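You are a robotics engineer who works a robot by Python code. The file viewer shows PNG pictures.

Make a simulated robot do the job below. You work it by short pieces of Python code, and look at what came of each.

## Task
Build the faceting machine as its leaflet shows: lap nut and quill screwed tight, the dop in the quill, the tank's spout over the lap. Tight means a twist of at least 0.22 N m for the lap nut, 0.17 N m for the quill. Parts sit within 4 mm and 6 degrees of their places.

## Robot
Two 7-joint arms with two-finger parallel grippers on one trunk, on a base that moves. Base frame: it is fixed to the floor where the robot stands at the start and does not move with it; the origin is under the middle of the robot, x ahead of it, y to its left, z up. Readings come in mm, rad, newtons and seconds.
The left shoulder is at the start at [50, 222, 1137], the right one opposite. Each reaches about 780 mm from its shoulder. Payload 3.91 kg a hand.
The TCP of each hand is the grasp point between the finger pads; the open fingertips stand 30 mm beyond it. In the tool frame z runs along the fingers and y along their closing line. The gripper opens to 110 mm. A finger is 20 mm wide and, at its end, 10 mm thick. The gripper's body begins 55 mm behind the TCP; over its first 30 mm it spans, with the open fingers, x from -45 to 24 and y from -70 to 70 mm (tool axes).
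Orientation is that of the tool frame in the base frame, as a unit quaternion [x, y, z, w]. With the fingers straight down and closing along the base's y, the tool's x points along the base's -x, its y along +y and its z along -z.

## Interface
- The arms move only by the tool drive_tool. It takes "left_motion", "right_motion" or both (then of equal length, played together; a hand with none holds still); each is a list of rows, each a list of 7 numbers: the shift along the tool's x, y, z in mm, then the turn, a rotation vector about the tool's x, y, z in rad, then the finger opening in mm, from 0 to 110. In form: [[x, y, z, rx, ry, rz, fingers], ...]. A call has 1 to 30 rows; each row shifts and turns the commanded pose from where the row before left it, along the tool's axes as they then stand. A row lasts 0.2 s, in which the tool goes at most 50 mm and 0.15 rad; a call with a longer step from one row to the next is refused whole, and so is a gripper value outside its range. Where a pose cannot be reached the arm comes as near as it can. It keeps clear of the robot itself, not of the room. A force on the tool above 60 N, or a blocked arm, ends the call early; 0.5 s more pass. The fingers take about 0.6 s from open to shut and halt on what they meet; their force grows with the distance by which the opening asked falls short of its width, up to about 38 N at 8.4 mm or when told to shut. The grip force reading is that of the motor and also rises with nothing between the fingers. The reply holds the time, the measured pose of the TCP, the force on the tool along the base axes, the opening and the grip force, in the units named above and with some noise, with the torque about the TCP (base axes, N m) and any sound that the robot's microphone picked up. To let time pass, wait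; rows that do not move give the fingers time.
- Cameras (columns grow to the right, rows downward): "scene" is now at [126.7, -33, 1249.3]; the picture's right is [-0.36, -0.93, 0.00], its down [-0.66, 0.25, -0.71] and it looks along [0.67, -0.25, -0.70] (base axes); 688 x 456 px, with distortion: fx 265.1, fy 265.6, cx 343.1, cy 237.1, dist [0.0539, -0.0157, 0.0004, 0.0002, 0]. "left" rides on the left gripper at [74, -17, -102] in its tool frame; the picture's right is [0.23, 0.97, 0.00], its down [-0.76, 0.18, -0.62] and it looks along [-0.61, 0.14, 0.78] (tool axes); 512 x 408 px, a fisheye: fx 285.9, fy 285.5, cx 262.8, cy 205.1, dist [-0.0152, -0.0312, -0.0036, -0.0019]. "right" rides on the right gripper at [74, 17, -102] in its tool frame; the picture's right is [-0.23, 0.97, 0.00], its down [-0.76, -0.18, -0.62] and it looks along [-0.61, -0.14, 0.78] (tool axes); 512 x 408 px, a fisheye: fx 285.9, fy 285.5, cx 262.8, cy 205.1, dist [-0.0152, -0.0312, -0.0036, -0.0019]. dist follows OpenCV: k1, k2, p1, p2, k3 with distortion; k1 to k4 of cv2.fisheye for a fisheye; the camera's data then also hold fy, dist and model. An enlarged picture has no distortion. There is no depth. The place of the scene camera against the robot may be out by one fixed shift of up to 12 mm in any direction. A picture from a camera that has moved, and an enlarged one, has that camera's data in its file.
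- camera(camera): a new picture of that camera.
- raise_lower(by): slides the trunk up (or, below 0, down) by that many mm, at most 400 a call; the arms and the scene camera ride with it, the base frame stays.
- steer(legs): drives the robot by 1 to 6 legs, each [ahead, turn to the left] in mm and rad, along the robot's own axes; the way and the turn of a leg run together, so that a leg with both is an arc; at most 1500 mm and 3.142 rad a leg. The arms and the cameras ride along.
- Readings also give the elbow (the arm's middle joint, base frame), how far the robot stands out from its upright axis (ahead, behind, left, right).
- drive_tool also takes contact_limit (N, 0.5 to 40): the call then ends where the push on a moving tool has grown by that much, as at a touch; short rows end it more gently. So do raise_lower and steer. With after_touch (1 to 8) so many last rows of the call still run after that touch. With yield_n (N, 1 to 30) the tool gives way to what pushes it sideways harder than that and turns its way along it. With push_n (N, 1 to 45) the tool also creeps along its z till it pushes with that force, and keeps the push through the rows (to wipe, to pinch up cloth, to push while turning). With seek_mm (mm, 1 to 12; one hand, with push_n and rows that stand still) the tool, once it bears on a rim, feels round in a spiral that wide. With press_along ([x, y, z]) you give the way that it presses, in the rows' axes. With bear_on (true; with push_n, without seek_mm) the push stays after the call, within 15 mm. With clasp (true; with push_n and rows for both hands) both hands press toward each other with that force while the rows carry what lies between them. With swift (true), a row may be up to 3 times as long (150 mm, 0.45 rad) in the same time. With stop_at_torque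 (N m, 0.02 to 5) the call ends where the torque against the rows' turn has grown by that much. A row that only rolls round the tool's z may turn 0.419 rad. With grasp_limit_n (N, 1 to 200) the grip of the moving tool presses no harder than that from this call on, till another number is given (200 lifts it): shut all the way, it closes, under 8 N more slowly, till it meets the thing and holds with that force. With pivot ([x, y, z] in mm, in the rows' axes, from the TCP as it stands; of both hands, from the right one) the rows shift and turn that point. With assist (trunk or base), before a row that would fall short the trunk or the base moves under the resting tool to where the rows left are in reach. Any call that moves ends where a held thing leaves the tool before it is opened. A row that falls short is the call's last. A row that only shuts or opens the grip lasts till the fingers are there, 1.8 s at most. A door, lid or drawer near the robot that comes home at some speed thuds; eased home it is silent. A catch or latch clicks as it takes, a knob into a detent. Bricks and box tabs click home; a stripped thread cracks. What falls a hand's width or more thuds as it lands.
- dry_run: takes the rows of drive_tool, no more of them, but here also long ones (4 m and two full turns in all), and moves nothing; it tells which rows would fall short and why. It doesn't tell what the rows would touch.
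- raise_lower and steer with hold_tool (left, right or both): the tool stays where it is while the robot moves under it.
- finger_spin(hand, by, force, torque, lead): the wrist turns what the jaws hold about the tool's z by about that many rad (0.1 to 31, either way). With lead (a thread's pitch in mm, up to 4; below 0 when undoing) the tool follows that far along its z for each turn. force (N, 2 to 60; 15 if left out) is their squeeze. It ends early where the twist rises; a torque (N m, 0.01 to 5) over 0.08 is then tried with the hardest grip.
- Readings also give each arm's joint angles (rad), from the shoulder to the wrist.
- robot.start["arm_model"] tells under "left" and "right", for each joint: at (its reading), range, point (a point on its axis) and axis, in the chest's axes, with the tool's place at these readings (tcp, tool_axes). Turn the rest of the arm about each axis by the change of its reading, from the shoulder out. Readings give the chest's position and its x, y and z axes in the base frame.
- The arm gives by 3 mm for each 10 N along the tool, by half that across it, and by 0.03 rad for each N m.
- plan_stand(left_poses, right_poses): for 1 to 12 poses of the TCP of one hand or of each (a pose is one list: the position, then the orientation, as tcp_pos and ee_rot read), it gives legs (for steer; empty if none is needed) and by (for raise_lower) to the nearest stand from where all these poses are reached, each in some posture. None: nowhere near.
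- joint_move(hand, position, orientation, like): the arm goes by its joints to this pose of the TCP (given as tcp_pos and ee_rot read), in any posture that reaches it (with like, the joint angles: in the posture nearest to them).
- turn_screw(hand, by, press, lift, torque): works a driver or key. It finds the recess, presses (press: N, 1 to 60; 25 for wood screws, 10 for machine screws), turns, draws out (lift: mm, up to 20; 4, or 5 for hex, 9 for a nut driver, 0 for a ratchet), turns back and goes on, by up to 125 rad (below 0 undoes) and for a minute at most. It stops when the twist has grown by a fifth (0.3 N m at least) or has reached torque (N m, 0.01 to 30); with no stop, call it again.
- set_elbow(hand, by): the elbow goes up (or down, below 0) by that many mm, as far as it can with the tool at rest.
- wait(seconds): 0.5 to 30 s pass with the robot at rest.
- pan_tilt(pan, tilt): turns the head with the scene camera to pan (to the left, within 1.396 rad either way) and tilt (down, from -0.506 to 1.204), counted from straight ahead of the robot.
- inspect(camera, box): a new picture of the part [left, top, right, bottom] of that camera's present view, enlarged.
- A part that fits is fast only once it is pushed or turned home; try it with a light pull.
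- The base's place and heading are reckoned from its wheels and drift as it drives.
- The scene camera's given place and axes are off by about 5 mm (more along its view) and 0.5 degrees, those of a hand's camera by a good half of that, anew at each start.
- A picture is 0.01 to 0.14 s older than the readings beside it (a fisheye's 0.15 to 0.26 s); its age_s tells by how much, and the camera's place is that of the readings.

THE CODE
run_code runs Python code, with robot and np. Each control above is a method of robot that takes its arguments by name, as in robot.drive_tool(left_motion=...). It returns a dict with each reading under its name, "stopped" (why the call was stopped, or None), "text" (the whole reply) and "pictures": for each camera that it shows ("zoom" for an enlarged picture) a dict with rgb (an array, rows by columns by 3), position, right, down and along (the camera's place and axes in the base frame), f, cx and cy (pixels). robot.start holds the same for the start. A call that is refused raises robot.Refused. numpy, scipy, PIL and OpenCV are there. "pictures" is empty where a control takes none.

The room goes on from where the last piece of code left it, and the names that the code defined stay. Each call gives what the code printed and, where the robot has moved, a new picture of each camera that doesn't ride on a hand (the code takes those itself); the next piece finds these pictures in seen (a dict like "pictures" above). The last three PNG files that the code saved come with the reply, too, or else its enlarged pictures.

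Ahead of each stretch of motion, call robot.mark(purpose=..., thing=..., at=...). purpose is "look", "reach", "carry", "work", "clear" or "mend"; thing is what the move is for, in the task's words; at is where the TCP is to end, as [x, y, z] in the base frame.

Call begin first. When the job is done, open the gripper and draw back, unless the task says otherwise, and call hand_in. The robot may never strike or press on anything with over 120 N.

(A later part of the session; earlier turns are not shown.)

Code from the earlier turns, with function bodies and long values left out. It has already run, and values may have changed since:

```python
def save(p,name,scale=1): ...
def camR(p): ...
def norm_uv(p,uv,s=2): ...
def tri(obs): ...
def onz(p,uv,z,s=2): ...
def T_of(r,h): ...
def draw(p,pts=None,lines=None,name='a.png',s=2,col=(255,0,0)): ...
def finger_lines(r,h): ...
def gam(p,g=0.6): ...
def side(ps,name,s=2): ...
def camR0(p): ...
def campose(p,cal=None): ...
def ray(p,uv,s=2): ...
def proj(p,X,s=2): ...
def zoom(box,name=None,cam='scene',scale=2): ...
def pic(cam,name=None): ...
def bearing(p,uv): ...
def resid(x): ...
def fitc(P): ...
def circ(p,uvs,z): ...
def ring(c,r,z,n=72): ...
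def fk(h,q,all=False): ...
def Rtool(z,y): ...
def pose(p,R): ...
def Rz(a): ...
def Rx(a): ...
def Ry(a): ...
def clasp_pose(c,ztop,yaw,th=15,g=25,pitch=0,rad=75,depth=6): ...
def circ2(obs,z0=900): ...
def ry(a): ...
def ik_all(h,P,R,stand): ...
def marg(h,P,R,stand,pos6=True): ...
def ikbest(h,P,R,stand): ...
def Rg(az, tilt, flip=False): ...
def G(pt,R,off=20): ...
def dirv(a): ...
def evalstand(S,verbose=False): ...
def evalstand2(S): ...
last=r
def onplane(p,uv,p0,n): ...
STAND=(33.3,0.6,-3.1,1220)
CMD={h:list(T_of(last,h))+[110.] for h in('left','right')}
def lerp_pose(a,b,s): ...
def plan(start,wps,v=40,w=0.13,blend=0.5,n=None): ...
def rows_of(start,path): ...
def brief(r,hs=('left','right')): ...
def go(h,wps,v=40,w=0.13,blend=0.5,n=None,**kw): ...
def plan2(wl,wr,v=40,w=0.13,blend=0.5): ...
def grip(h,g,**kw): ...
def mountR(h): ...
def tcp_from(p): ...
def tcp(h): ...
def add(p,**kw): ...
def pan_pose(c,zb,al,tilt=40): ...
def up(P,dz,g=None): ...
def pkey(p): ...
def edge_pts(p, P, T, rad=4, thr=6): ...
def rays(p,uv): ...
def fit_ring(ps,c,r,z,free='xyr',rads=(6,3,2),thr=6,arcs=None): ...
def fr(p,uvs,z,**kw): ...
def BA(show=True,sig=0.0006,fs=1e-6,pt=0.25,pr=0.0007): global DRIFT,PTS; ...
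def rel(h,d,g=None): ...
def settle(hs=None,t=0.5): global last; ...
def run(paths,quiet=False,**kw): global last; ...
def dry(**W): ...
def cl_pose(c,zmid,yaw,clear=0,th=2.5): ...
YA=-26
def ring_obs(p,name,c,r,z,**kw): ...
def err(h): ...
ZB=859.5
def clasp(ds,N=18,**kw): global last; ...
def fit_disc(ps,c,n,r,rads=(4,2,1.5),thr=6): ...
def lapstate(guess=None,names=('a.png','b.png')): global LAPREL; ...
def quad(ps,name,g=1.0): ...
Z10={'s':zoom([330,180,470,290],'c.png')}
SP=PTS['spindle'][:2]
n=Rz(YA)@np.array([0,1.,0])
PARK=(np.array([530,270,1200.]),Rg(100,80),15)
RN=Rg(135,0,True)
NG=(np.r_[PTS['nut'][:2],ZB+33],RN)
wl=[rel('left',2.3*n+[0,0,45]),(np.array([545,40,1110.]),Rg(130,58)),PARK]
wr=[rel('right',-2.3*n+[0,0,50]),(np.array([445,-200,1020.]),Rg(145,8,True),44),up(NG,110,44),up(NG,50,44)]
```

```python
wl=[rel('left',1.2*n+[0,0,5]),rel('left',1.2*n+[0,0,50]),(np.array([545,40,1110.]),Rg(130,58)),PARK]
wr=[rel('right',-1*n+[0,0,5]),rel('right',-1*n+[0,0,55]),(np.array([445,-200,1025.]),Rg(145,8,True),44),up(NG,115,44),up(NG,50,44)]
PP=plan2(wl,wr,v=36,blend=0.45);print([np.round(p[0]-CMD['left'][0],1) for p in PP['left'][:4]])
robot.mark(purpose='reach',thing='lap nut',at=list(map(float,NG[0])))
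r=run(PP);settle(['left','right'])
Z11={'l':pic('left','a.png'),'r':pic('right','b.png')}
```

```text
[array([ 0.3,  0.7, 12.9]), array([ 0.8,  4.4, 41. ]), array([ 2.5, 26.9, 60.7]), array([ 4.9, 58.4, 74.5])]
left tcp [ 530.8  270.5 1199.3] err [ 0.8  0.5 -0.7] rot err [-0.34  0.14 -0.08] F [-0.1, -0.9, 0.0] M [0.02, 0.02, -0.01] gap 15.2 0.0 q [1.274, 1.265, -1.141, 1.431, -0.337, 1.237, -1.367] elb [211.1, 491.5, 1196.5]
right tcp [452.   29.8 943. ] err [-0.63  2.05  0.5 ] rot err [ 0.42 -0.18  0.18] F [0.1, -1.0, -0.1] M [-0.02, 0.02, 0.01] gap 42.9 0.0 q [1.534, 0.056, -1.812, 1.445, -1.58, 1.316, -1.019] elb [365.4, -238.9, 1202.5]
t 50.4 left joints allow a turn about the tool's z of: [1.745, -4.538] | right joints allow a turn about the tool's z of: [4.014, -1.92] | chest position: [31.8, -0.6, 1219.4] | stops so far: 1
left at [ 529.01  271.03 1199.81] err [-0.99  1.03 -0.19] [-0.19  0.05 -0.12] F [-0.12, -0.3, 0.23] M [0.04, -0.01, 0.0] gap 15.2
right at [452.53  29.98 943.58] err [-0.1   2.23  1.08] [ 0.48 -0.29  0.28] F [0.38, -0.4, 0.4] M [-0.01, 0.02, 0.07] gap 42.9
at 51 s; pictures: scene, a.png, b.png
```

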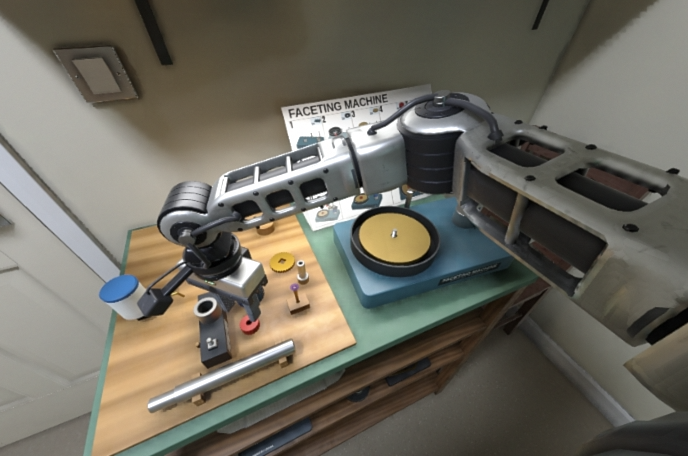

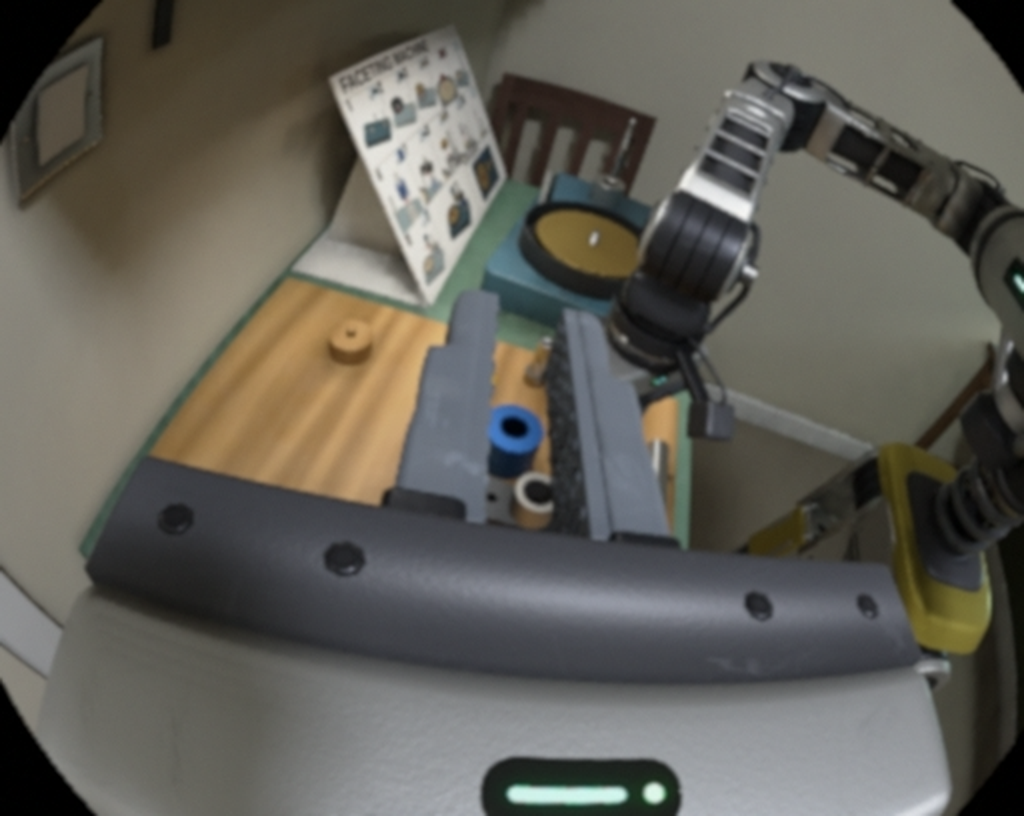

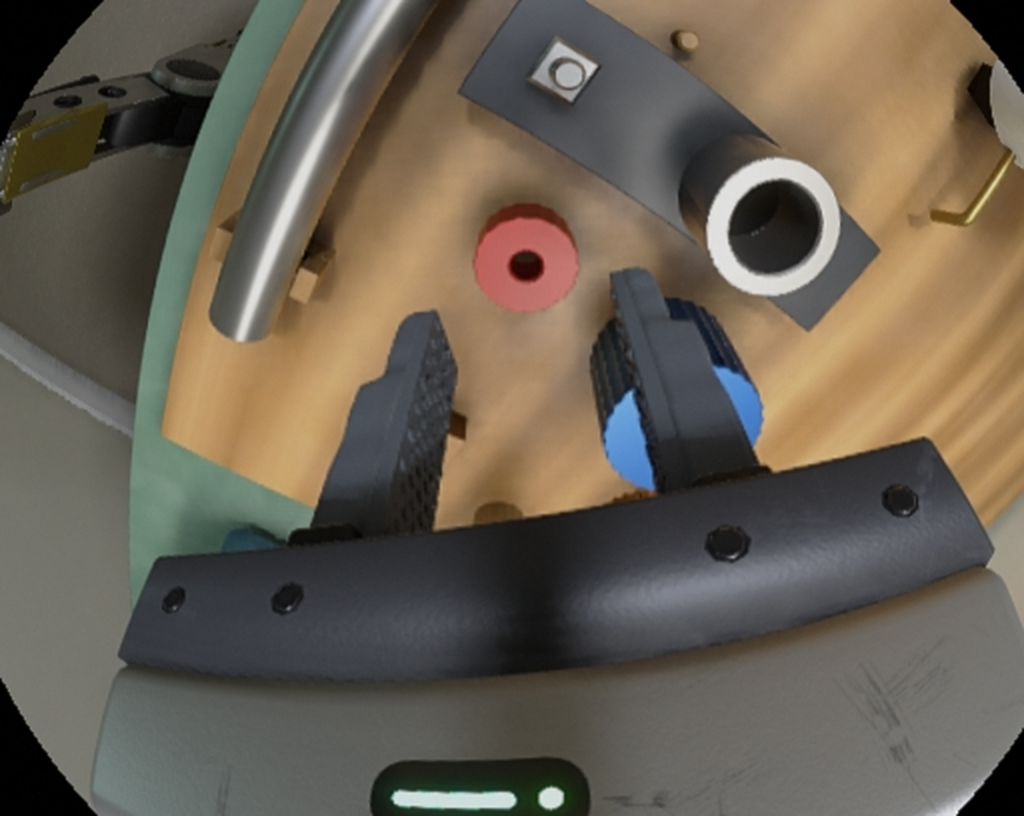

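```python
Z11['a']=zoom([215,0,450,175],'a.png',cam='right');Z11['b']=zoom([90,0,230,185],'b.png',cam='right');Z11['c']=zoom([255,50,345,140],'c.png',cam='left')
Z11['d']=zoom([225,200,300,275],cam='left')
```

```text
at 51 s; pictures: a.png, b.png, c.png
```

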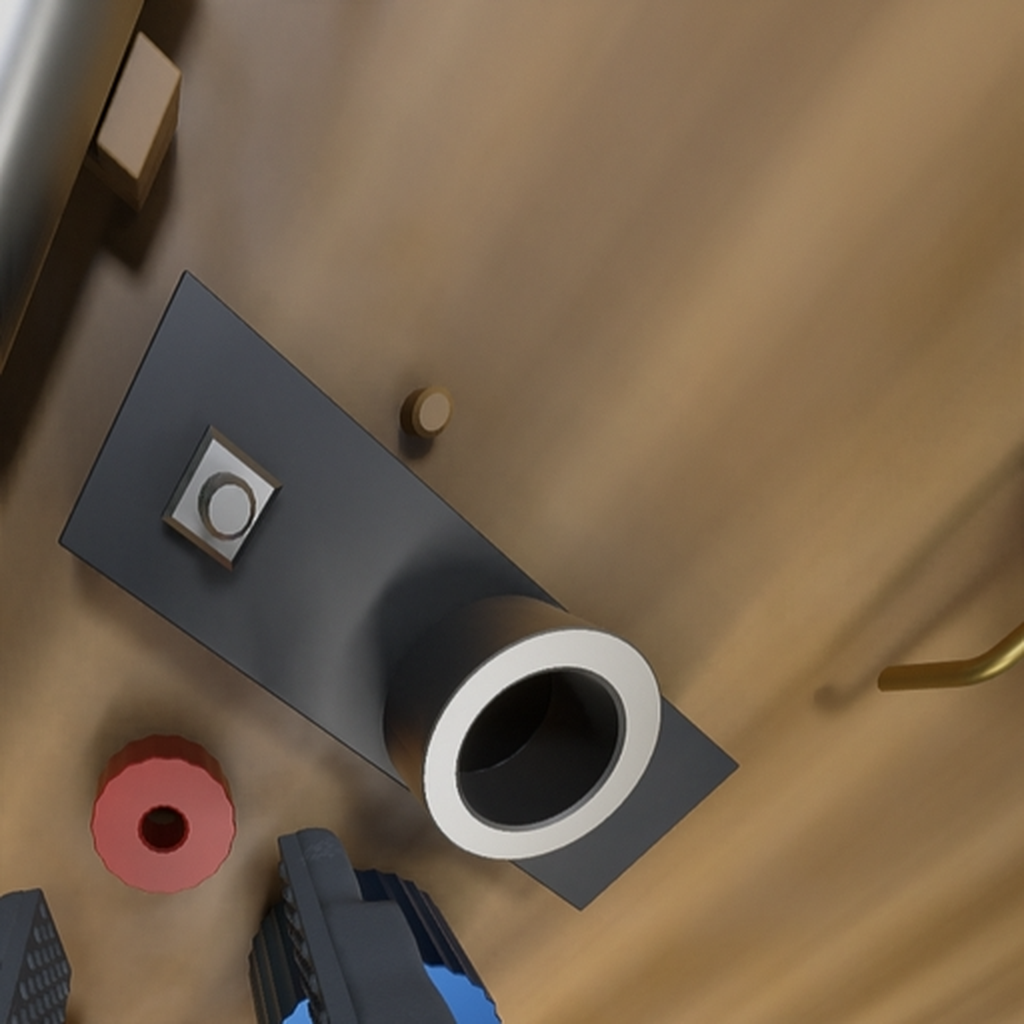

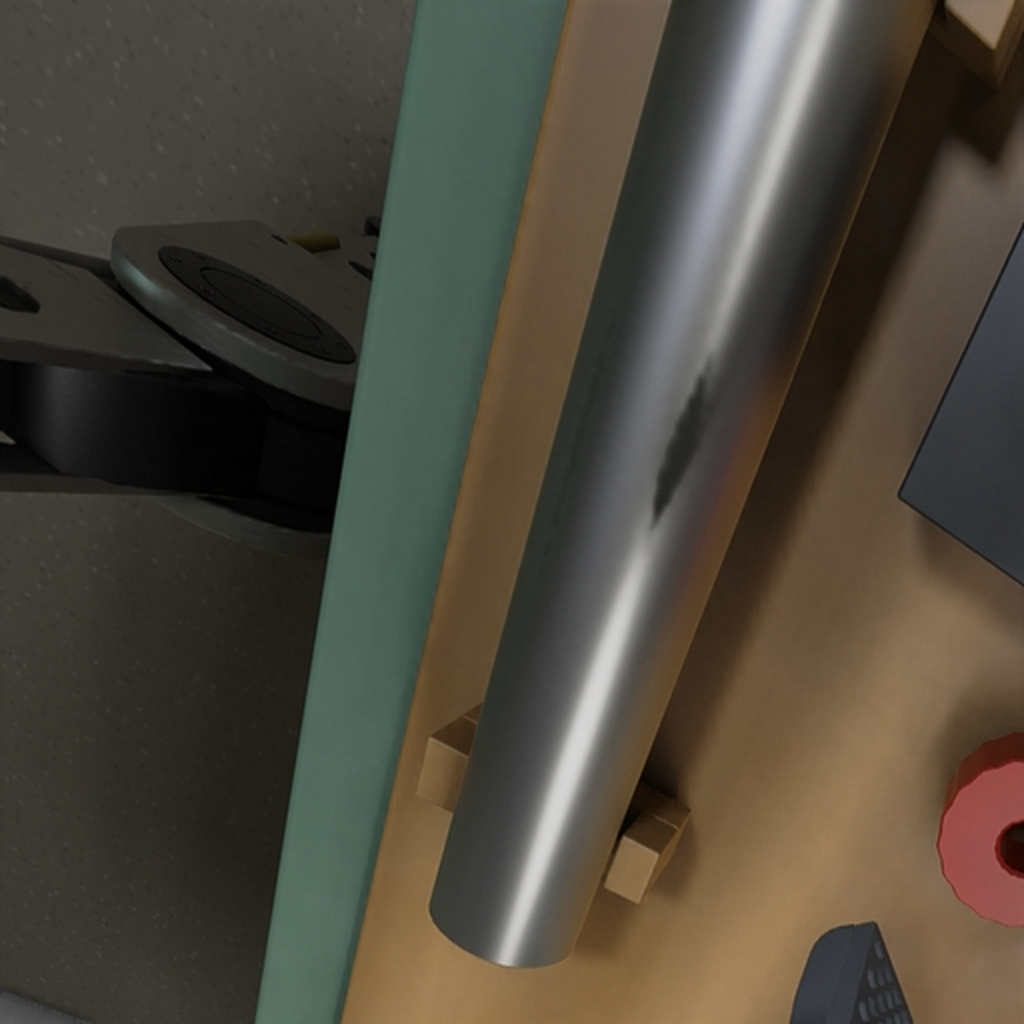

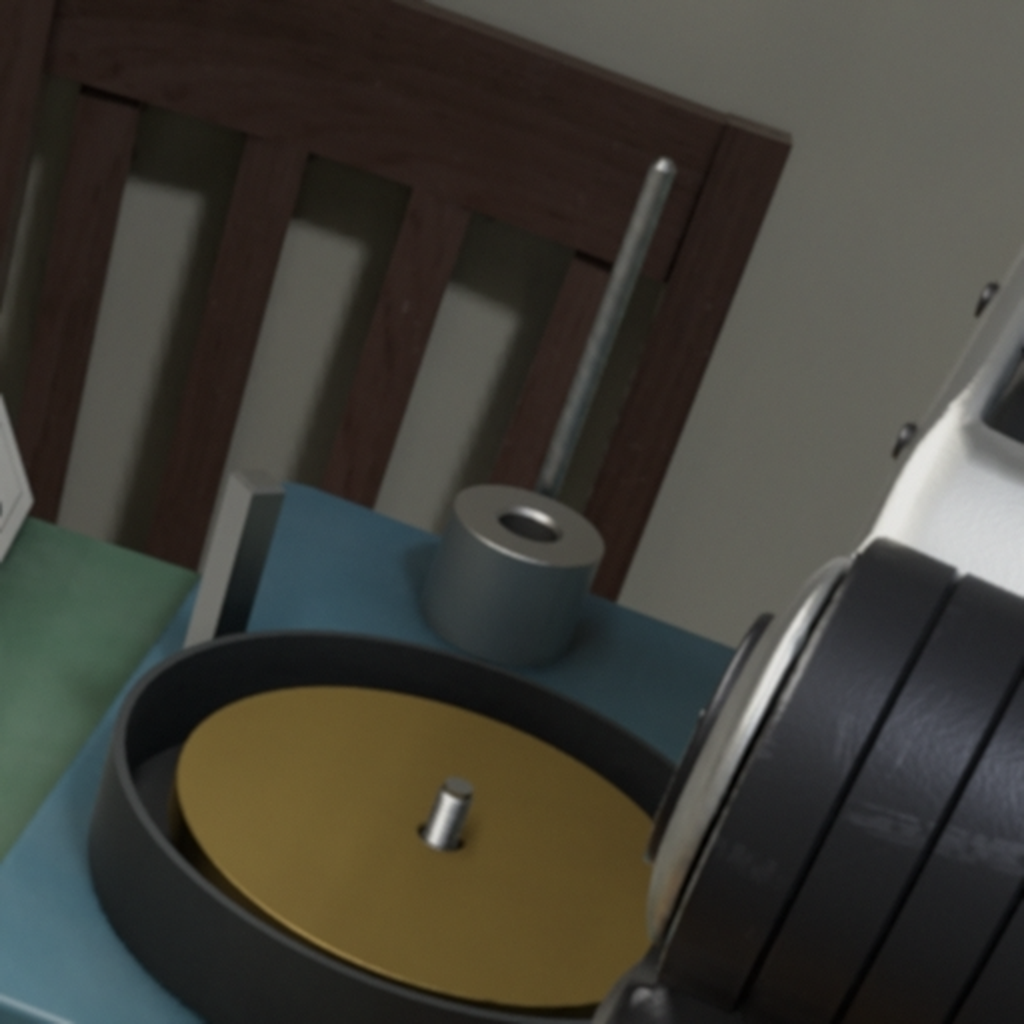

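```python
sl=fr(Z11['a'],[(425,780),(455,690),(560,630),(640,655),(660,720),(610,810),(510,859),(440,828)],917);print(sl)
add(Z11['a'],nut=(163,829),stud=(231,508),headA=(59,542),headB=(186,270),headC=(582,910),headD=(739,765),sleeve=tuple(proj(Z11['a'],sl[0][:3])[0]))
add(Z11['c'],rod=(665,160),socket=(530,524),posttop=(260,480),spindle=(458,786))
BA(['nut','spindle','socket','rod','sleeve','stud','headA','headB','headC','headD','posttop'],pt=0.4,pr=0.001)
SP=PTS['spindle'][:2]
nc=onz(Z11['a'],(163,829),PTS['nut'][2]);print(nc)
def fixed(h,P,g=None):
    # commanded pose that makes the hand land on P, given its present error
    p,R=tcp(h); return (np.array(P[0])-(p-CMD[h][0]),(R@CMD[h][1].T).T@P[1],g)
NG=(np.r_[nc[:2],ZB+33.5],RN)
r=go('right',[fixed('right',NG,42)],v=18,quiet=True);settle(['right']);print(tcp('right')[0]-NG[0])
Z12={'r':zoom([200,120,330,250],'a.png',cam='right')}
x=fit_ring(Z12['r'],nc,16.7,PTS['nut'][2],rads=(10,5,3));p,R=tcp_from(Z12['r']);print(x,R.T@(x[0][:3]-p))
save(Z11['d'],'b.png',2)
```

```text
(array([487.79,  88.04, 917.  ,  18.57]), 0.03, 120)
cost 110.6 783 drift [-1.02 -0.72 -0.1 ] [  9.76  55.67  29.77  23.26  25.23  46.   -64.07] f% [-0. -0.  0.]
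scene [-7.93 -1.42 -3.62] [-0.   -0.07  0.1 ] [0.51 0.5  0.48] [0.05 0.06 0.05]
left [-0.36 -1.86  1.74] [0.16 0.3  0.11] [0.34 0.33 0.45] [0.05 0.05 0.06]
right [-1.69  0.12  4.75] [0.17 0.15 0.02] [0.32 0.36 0.45] [0.06 0.06 0.06]
0 scene [ 126.7  -33.  1249.3] [-0.41 -0.37  0.02] [ 0.03 -0.02 -0.04]
1 left [ 262.3   42.7 1197. ] [ 0.19 -0.26 -0.08] [-0.03  0.1  -0.02]
2 scene [ 157.6  -40.8 1332.9] [ 0.59  0.02 -0.52] [-0.01 -0.03 -0.04]
3 right [ 411.6   93.5 1045.9] [-0.03  0.65  0.28] [-0.03 -0.01  0.02]
5 right [ 246.1 -164.2 1394.8] [ 0.12 -0.05  1.06] [-0.01 -0.01 -0.04]
6 scene [ 127.   -33.  1332.9] [-0.39 -0.27  0.17] [ 0.03 -0.02  0.01]
7 left [ 660.   121.1 1068. ] [ 1.47 -0.64 -4.69] [ 0.13 -0.1  -0.03]
9 left [ 520.6 -192.3 1104.8] [ 0.18 -0.45 -0.47] [ 0.09 -0.01  0.08]
11 left [ 423.9 -264.8 1101.8] [-0.06  0.66  0.09] [-0.03  0.   -0.02]
13 left [ 425.2 -264.4 1083.6] [-0.17  0.29 -0.06] [-0.01 -0.01 -0.01]
15 left [ 520.5 -192.3 1077.8] [ 0.02 -0.41  0.01] [ 0.02  0.   -0.01]
17 left [ 531.1  360.6 1290.1] [ 0.05 -0.36 -0.09] [ 0.08 -0.    0.01]
20 right [ 564.6  -76.4 1004.5] [-0.31 -0.66 -0.47] [ 0.04 -0.02 -0.03]
21 left [ 730.6   69.7 1060.4] [-0.12  0.15  0.39] [-0.05 -0.06  0.04]
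[('blkB', 'right', 5, 2.1), ('leafc', 'left', 21, 2.1), ('boardBR', 'right', 5, 2.0), ('stud', 'scene', 2, 2.0), ('gearC', 'scene', 0, 1.9)]
nut [453.14  28.07 874.33] [0.5  0.34 0.82]
stud [426.93  87.42 909.64] [0.44 0.36 0.75]
headA [407.    67.75 887.84] [0.41 0.35 0.75]
headB [407.05 107.2  888.14] [0.43 0.39 0.82]
headC [542.98  67.34 887.44] [1.02 0.37 1.14]
headD [543.38 107.04 887.38] [1.51 0.53 1.65]
sleeve [489.05  87.18 915.65] [0.81 0.38 1.05]
spindle [ 492.54 -301.3   949.49] [0.35 0.34 0.5 ]
posttop [ 571.81 -388.41  975.13] [0.56 0.56 0.6 ]
socket [ 488.27 -496.33  942.72] [0.57 0.81 0.68]
rod [ 485.03 -529.35 1046.38] [0.7  1.04 0.67]
[452.77  28.83 874.33]
right at [451.92  28.35 894.64] err [-0.95  1.75  2.71] [ 0.45 -0.3  -0.07] F [0.13, -0.11, 0.08] M [-0.03, -0.01, 0.01] gap 42.9
[-0.85 -0.48  1.64]
(array([453.17,  27.76, 874.33,  16.62]), 0.14, 119) [-1.29  0.48 20.31]
at 53 s; pictures: scene, a.png, b.png
```

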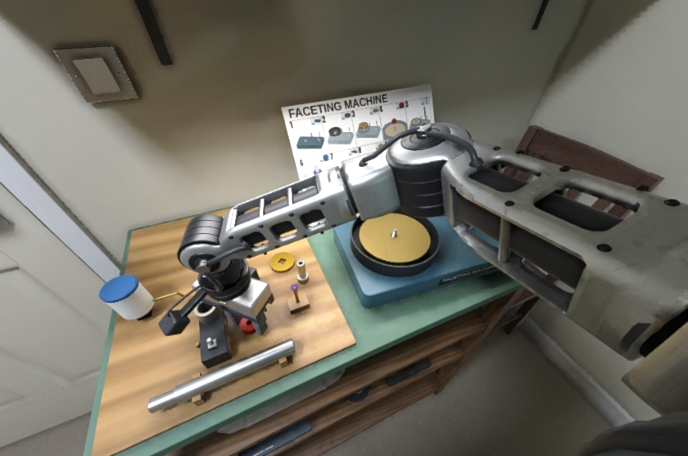

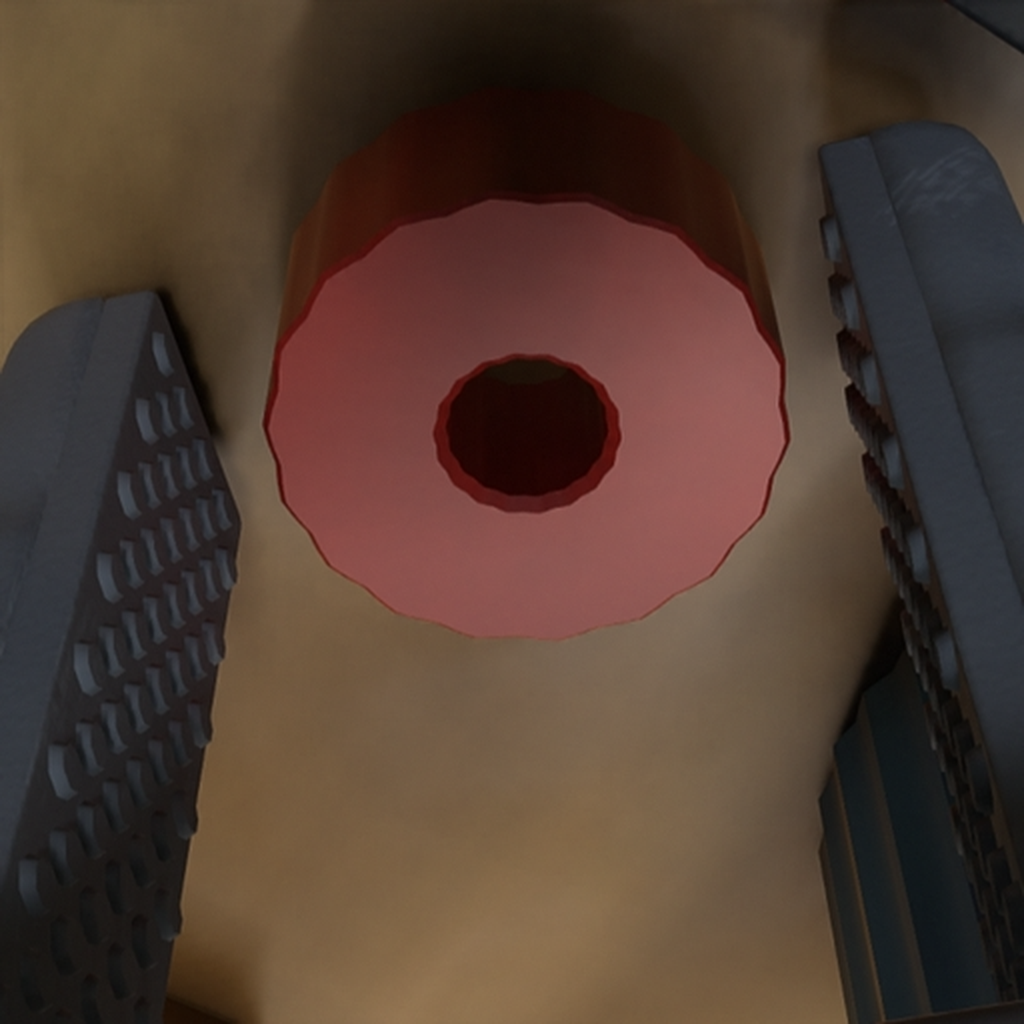

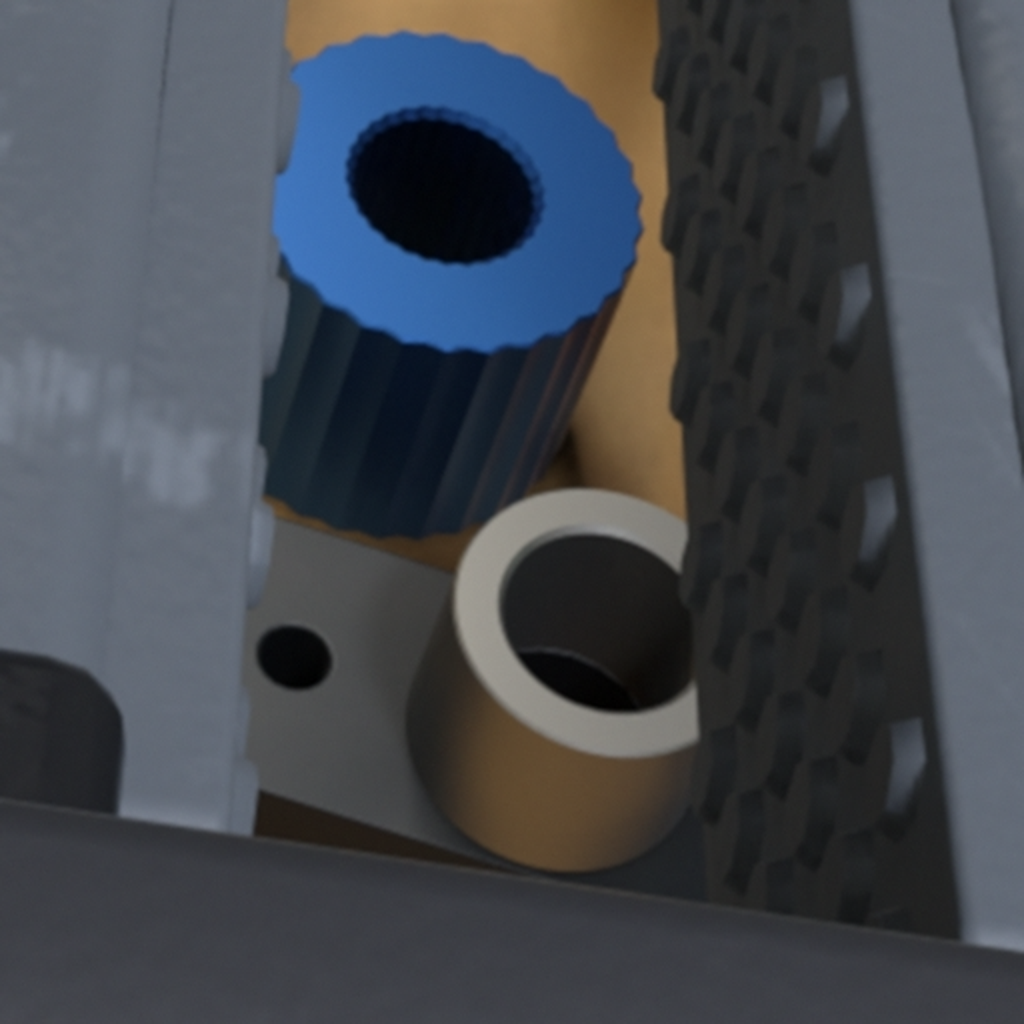

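```python
add(Z11['d'],collar=(445,184));add(Z12['r'],nut=(528,436))
print('head hole',circ(Z11['d'],[(256,655),(270,629),(295,623),(322,636),(334,660),(320,685),(297,690),(270,681)],887.6),circ(Z11['d'],[(453,600),(490,520),(575,488),(680,520),(490,690),(560,745),(640,757),(690,745)],915.7))
Rr=CMD['right'][1]
r=go('right',[rel('right',Rr@[-1.3,0.4,2.5],38)],n=2,quiet=True);r=grip('right',0)
p,R=tcp('right');dz=p[2]-858.7;print(dz)
robot.mark(purpose='carry',thing='lap nut',at=[float(SP[0]),float(SP[1]),float(948+dz)])
r=go('right',[rel('right',[0,0,112]),(np.r_[SP,980+dz],RN),(np.r_[SP,956+dz],RN)],v=36,blend=0.6);settle(['right'])
Z13={'r':pic('right','a.png'),'rz':zoom([200,120,330,250],cam='right'),'s':zoom([360,195,440,260],'b.png'),'l':zoom([275,85,335,145],'c.png',cam='left')}
p,R=tcp_from(Z13['r'])
x=fit_ring(Z13['rz'],p+R@[0,0,dz-15.7],16.62,p[2]-dz+15.7,'xyz',rads=(10,5,3));print(x,R.T@(x[0][:3]-p))
print(fit_ring(Z13['r'],SP,75.1,933.6,'xyz',rads=(3,2,1)))
```

```text
head hole (array([521.63,  88.14]), np.float64(4.96), 0.05) (array([487.56,  88.63]), np.float64(18.97), 0.16)
right tcp [453.4  26.9 889.9] err [-0.66  0.96  0.48] rot err [ 0.47 -0.3  -0.11] F [0.5, 0.4, 0.4] M [-0.05, -0.01, 0.02] gap 32.7 38.2 q [1.438, 0.028, -1.874, 1.365, -1.644, 1.246, -1.037] elb [365.9, -230.9, 1174.5]
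t 54.1 left_mean force: [-0.06, 0.08, 0.07] | right_mean force: [0.24, 0.14, 0.25] | right joints allow a turn about the tool's z of: [4.014, -1.92] | chest position: [31.9, -0.6, 1219.4] | stops so far: 1
31.699532640955226
right tcp [ 493.  -300.9  990. ] err [0.46 0.4  2.3 ] rot err [ 0.11 -0.04  0.23] F [-0.6, 0.1, 0.2] M [0.0, 0.02, 0.02] gap 32.7 38.2 q [1.635, 0.911, -1.798, 1.634, -1.541, 1.391, -1.702] elb [256.7, -458.8, 1230.5]
t 57.6 right joints allow a turn about the tool's z of: [4.712, -1.222] | chest position: [32.4, 0.1, 1219.3] | stops so far: 1
right at [ 492.74 -300.72  988.26] err [0.2  0.58 0.56] [ 0.09 -0.09  0.26] F [0.19, 0.07, 0.03] M [0.02, 0.01, 0.04] gap 32.7
(array([ 491.71, -299.65,  972.58,   16.62]), 0.13, 112) [ 1.49 -0.   15.68]
(array([ 492.73, -301.03,  934.33,   75.1 ]), 0.06, 101)
at 58 s; pictures: scene, a.png, b.png, c.png
```

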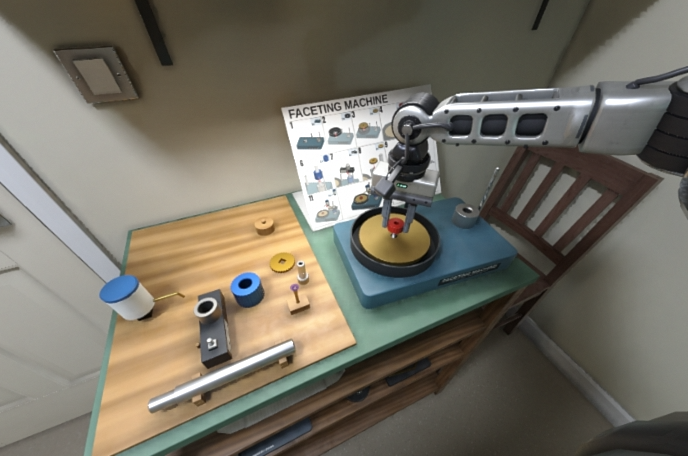

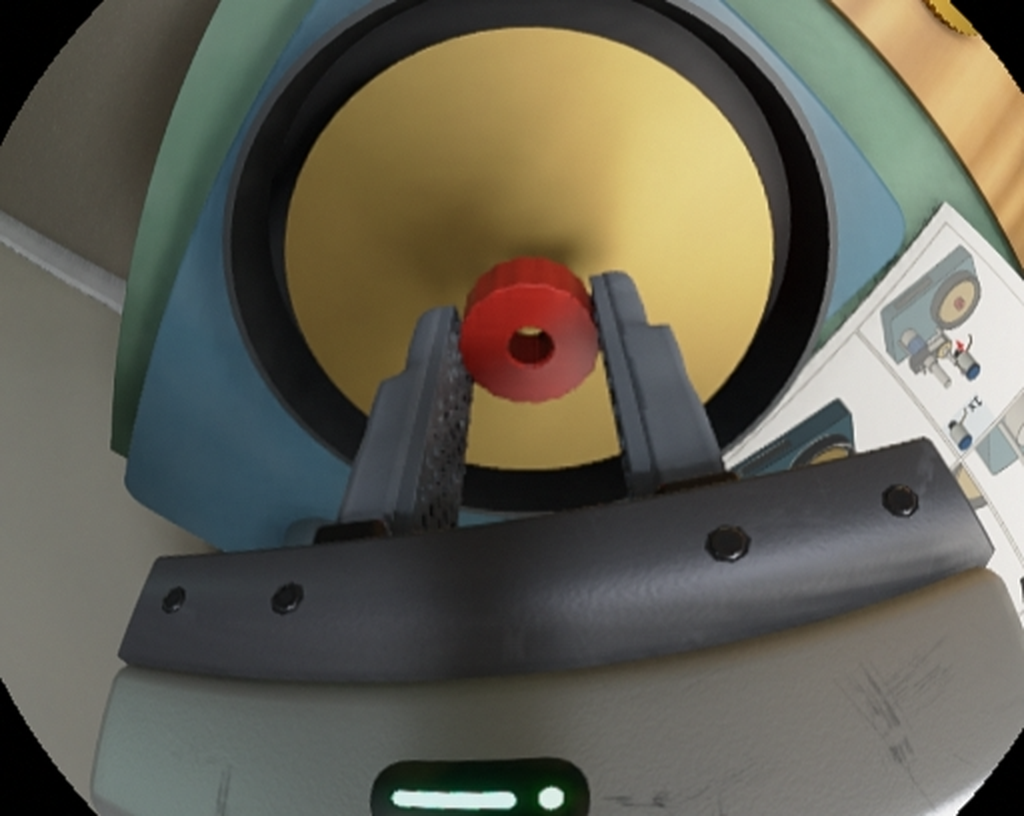

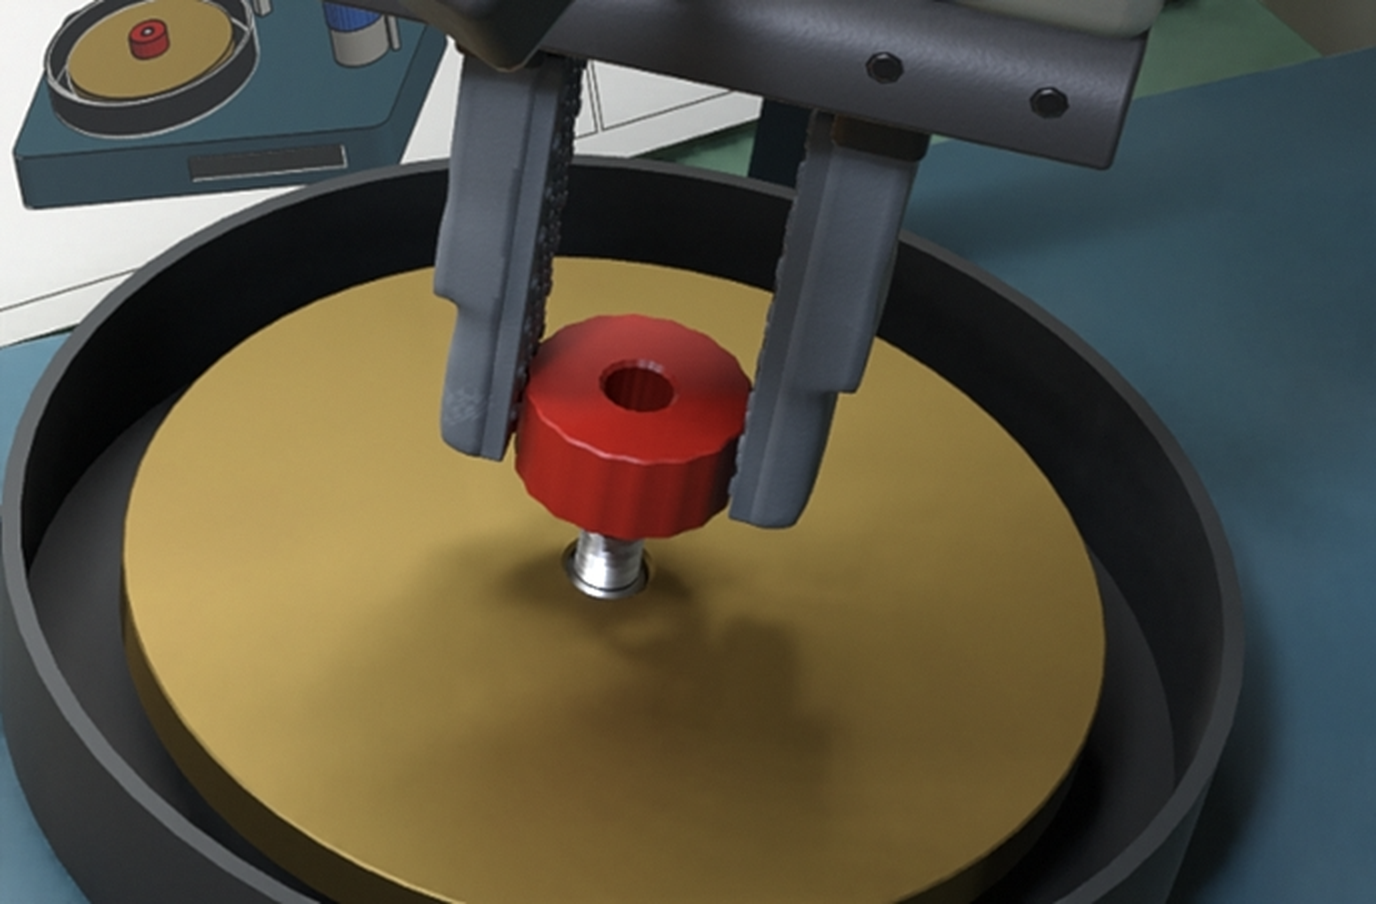

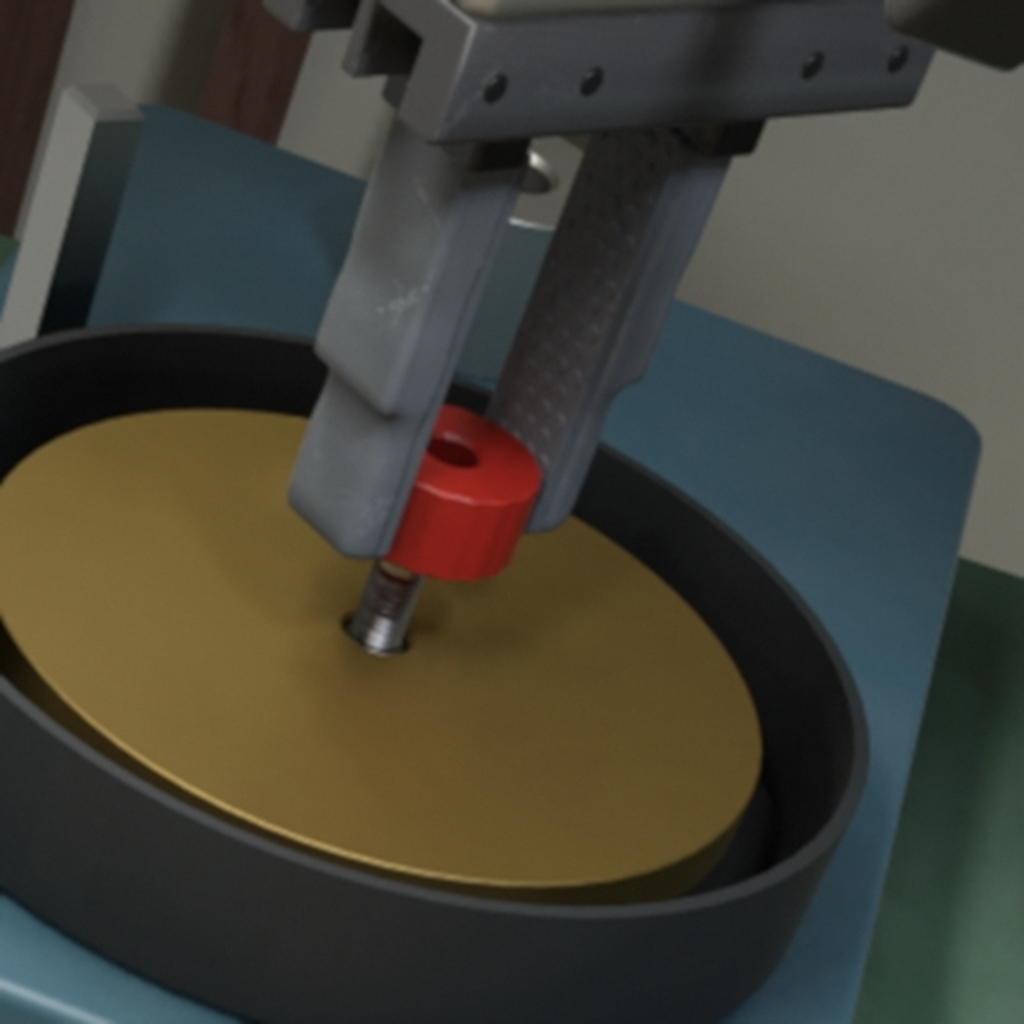

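```python
a=tri([(Z13['s'],(638,386)),(Z13['l'],(451,452))]);b=tri([(Z13['s'],(607,569)),(Z13['l'],(376,634))]);print(a,b,a[0]-b[0])
NUTREL=R.T@(x[0][:3]-p)
r=go('right',[rel('right',[1.0,-1.35,-3]),rel('right',[1.0,-1.35,-22])],v=2.5,blend=0,contact_limit=6)
settle(['right'])
def nutstate(names=(None,'a.png','b.png')):
    q={'r':pic('right',names[0]),'rz':zoom([200,120,330,250],cam='right'),'s':zoom([360,195,440,260],names[1]),'l':zoom([275,85,335,145],names[2],cam='left')}
    p,R=tcp_from(q['r']);c=p+R@NUTREL
    x=fit_ring(q['rz'],c,16.62,c[2],'xyz',rads=(12,6,3));y=fit_ring(q['r'],SP,75.1,933.9,'xyz',rads=(3,2,1))
    print('nut',x,'in tool',R.T@(x[0][:3]-p),'lap',y,'nut-lap',x[0][:3]-y[0][:3],'tcp-lap',p-y[0][:3]);return q,x[0],y[0]
q=nutstate()
```

```text
(array([ 491.19, -299.68,  971.46]), array([0.84, 0.84])) (array([ 492.33, -301.1 ,  932.38]), array([0.53, 0.53])) [-1.14  1.41 39.08]
right tcp [ 492.6 -303.5  969.9] err [-0.94 -0.85 -1.92] rot err [ 0.11 -0.04  0.23] F [0.3, -0.8, 0.9] M [-0.02, 0.04, -0.02] gap 32.7 38.6 q [1.6, 0.902, -1.805, 1.614, -1.56, 1.358, -1.707] elb [259.4, -457.5, 1221.9]
t 60.6 right joints allow a turn about the tool's z of: [4.712, -1.222] | chest position: [32.3, 0.1, 1219.2] | stops so far: 1 | stopped in row 10 (right hand): the force on the tool changed by as much as was asked; the commanded pose now lies on the row's line, as far along as the tool got
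right at [ 492.71 -303.6   971.78] err [-0.82 -0.95 -0.04] [ 0.09 -0.12  0.28] F [-0.19, -0.96, 0.18] M [-0.13, 0.05, 0.04] gap 32.7
nut (array([ 491.69, -302.53,  956.09,   16.62]), 0.13, 112) in tool [ 1.49  0.   15.69] lap (array([ 491.32, -302.66,  934.38,   75.1 ]), 0.07, 103) nut-lap [ 0.37  0.13 21.71] tcp-lap [ 1.39 -0.94 37.4 ]
at 61 s; pictures: scene, a.png, b.png
```

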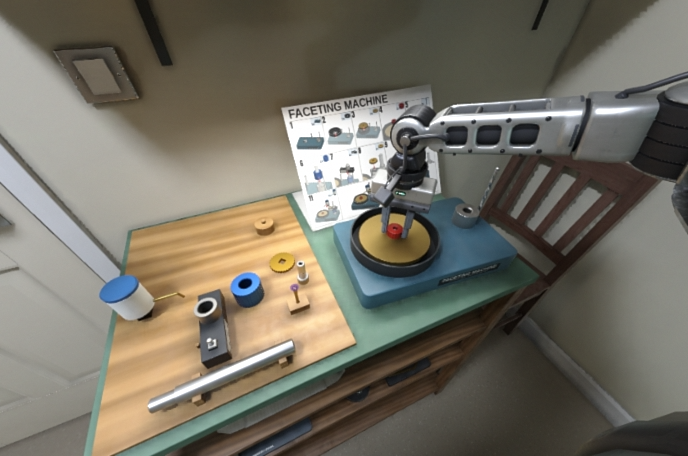

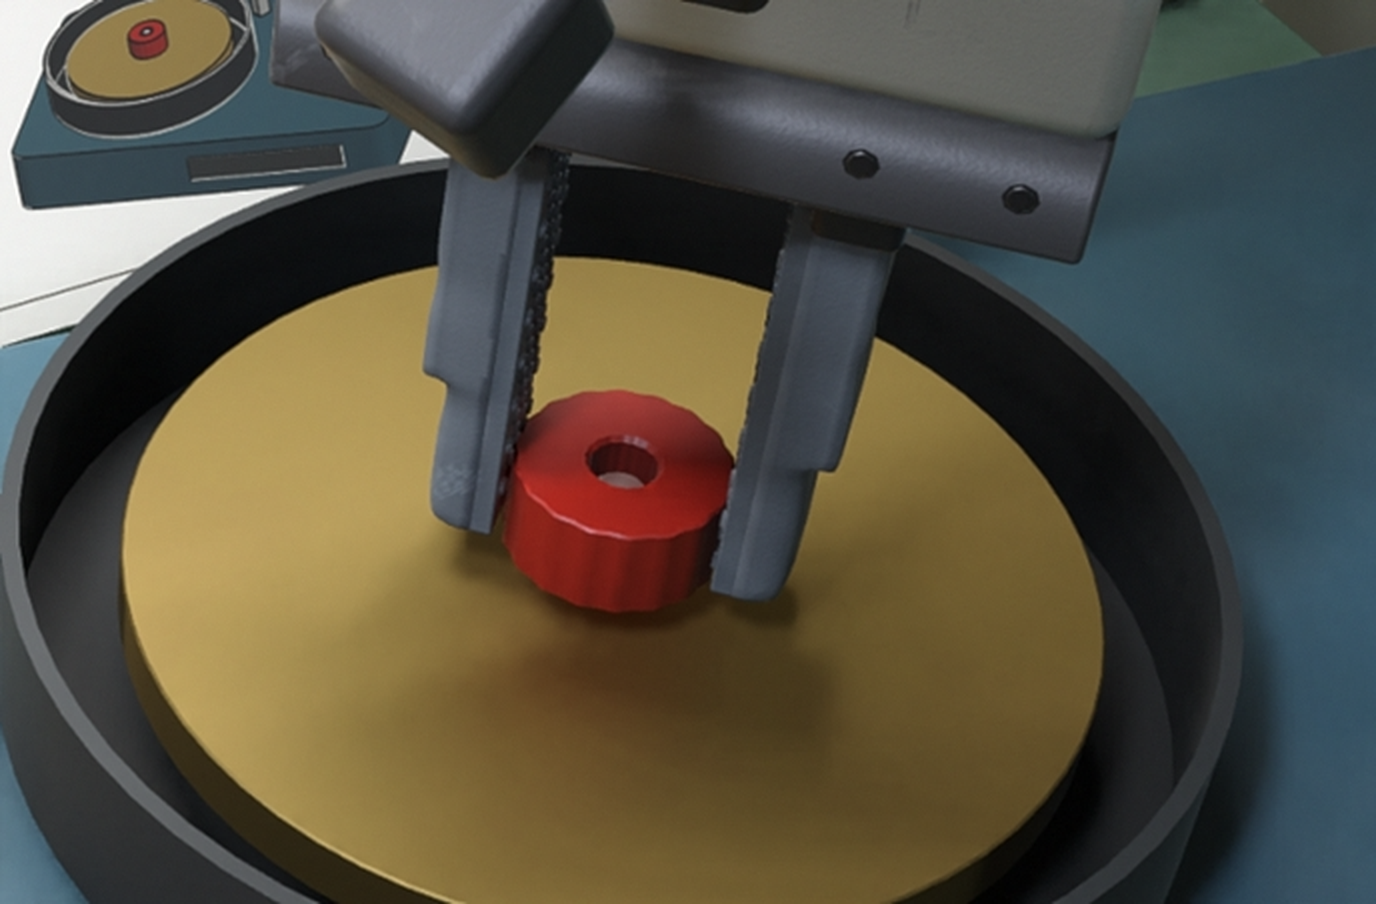

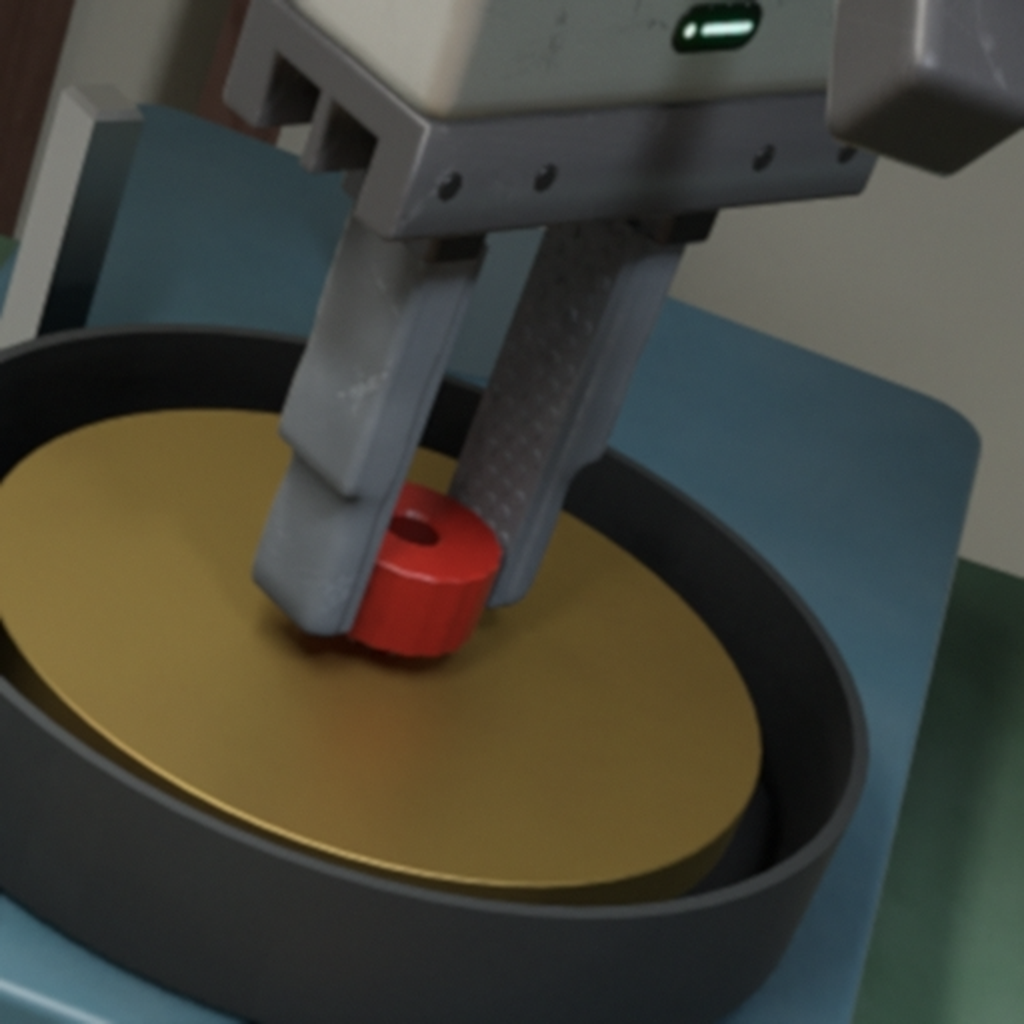

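```python
def turn(h,ang,piv=None,step=0.35,g=None,dz=0,**kw):
    global last
    n=int(np.ceil(abs(ang)/step));g=CMD[h][2] if g is None else g
    rows=[[0,0,dz/n,0,0,ang/n,g]]*n
    if piv is not None: kw['pivot']=[float(v) for v in piv]
    r=robot.drive_tool(**{h+'_motion':rows},**kw);last=r
    R0_=CMD[h][1];R1=R0_@Rz(np.degrees(ang));pv=np.zeros(3) if piv is None else np.array(piv)
    CMD[h]=[CMD[h][0]+R0_@pv-R1@pv+R0_[:,2]*dz,R1,g]
    brief(r,[h])
    if r['stopped']: CMD[h][:2]=tcp(h)
    elif 'push_n' in kw: CMD[h][0]=CMD[h][0]+R1[:,2]*((tcp(h)[0]-CMD[h][0])@R1[:,2])
    return r
robot.mark(purpose='work',thing='lap nut',at=[float(SP[0]),float(SP[1]),966.0])
try: r=turn('right',4.4,piv=[1.5,0,0],push_n=5,stop_at_torque=0.2)
except robot.Refused as e:
    print(e); r=turn('right',4.4,piv=[1.5,0,0],step=0.149,push_n=5,stop_at_torque=0.2)
settle(['right']);q=nutstate()
```

```text
right tcp [ 492.6 -301.6  970.1] err [-0.56 -1.34 -1.72] rot err [-0.14 -0.22  0.29] F [-0.7, -3.7, 3.2] M [-0.19, 0.25, 0.01] gap 32.7 37.6 q [1.482, 0.911, -1.644, 1.618, -1.635, 1.429, 2.698] elb [255.4, -457.4, 1199.2]
t 64.2 right joints allow a turn about the tool's z of: [0.175, -5.585] | chest position: [32.1, -0.3, 1219.3] | stops so far: 1
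right at [ 493.94 -300.22  971.51] err [0.78 0.03 0.  ] [-0.04 -0.29  0.18] F [-0.32, -5.27, 3.99] M [-0.15, 0.25, 0.07] gap 32.7
nut (array([ 494.23, -300.45,  954.16,   16.62]), 0.13, 120) in tool [ 0.1  -0.28 17.35] lap (array([ 493.49, -301.86,  935.28,   75.1 ]), 0.08, 103) nut-lap [ 0.74  1.41 18.87] tcp-lap [ 0.45  1.64 36.22]
at 65 s; pictures: scene, a.png, b.png
```

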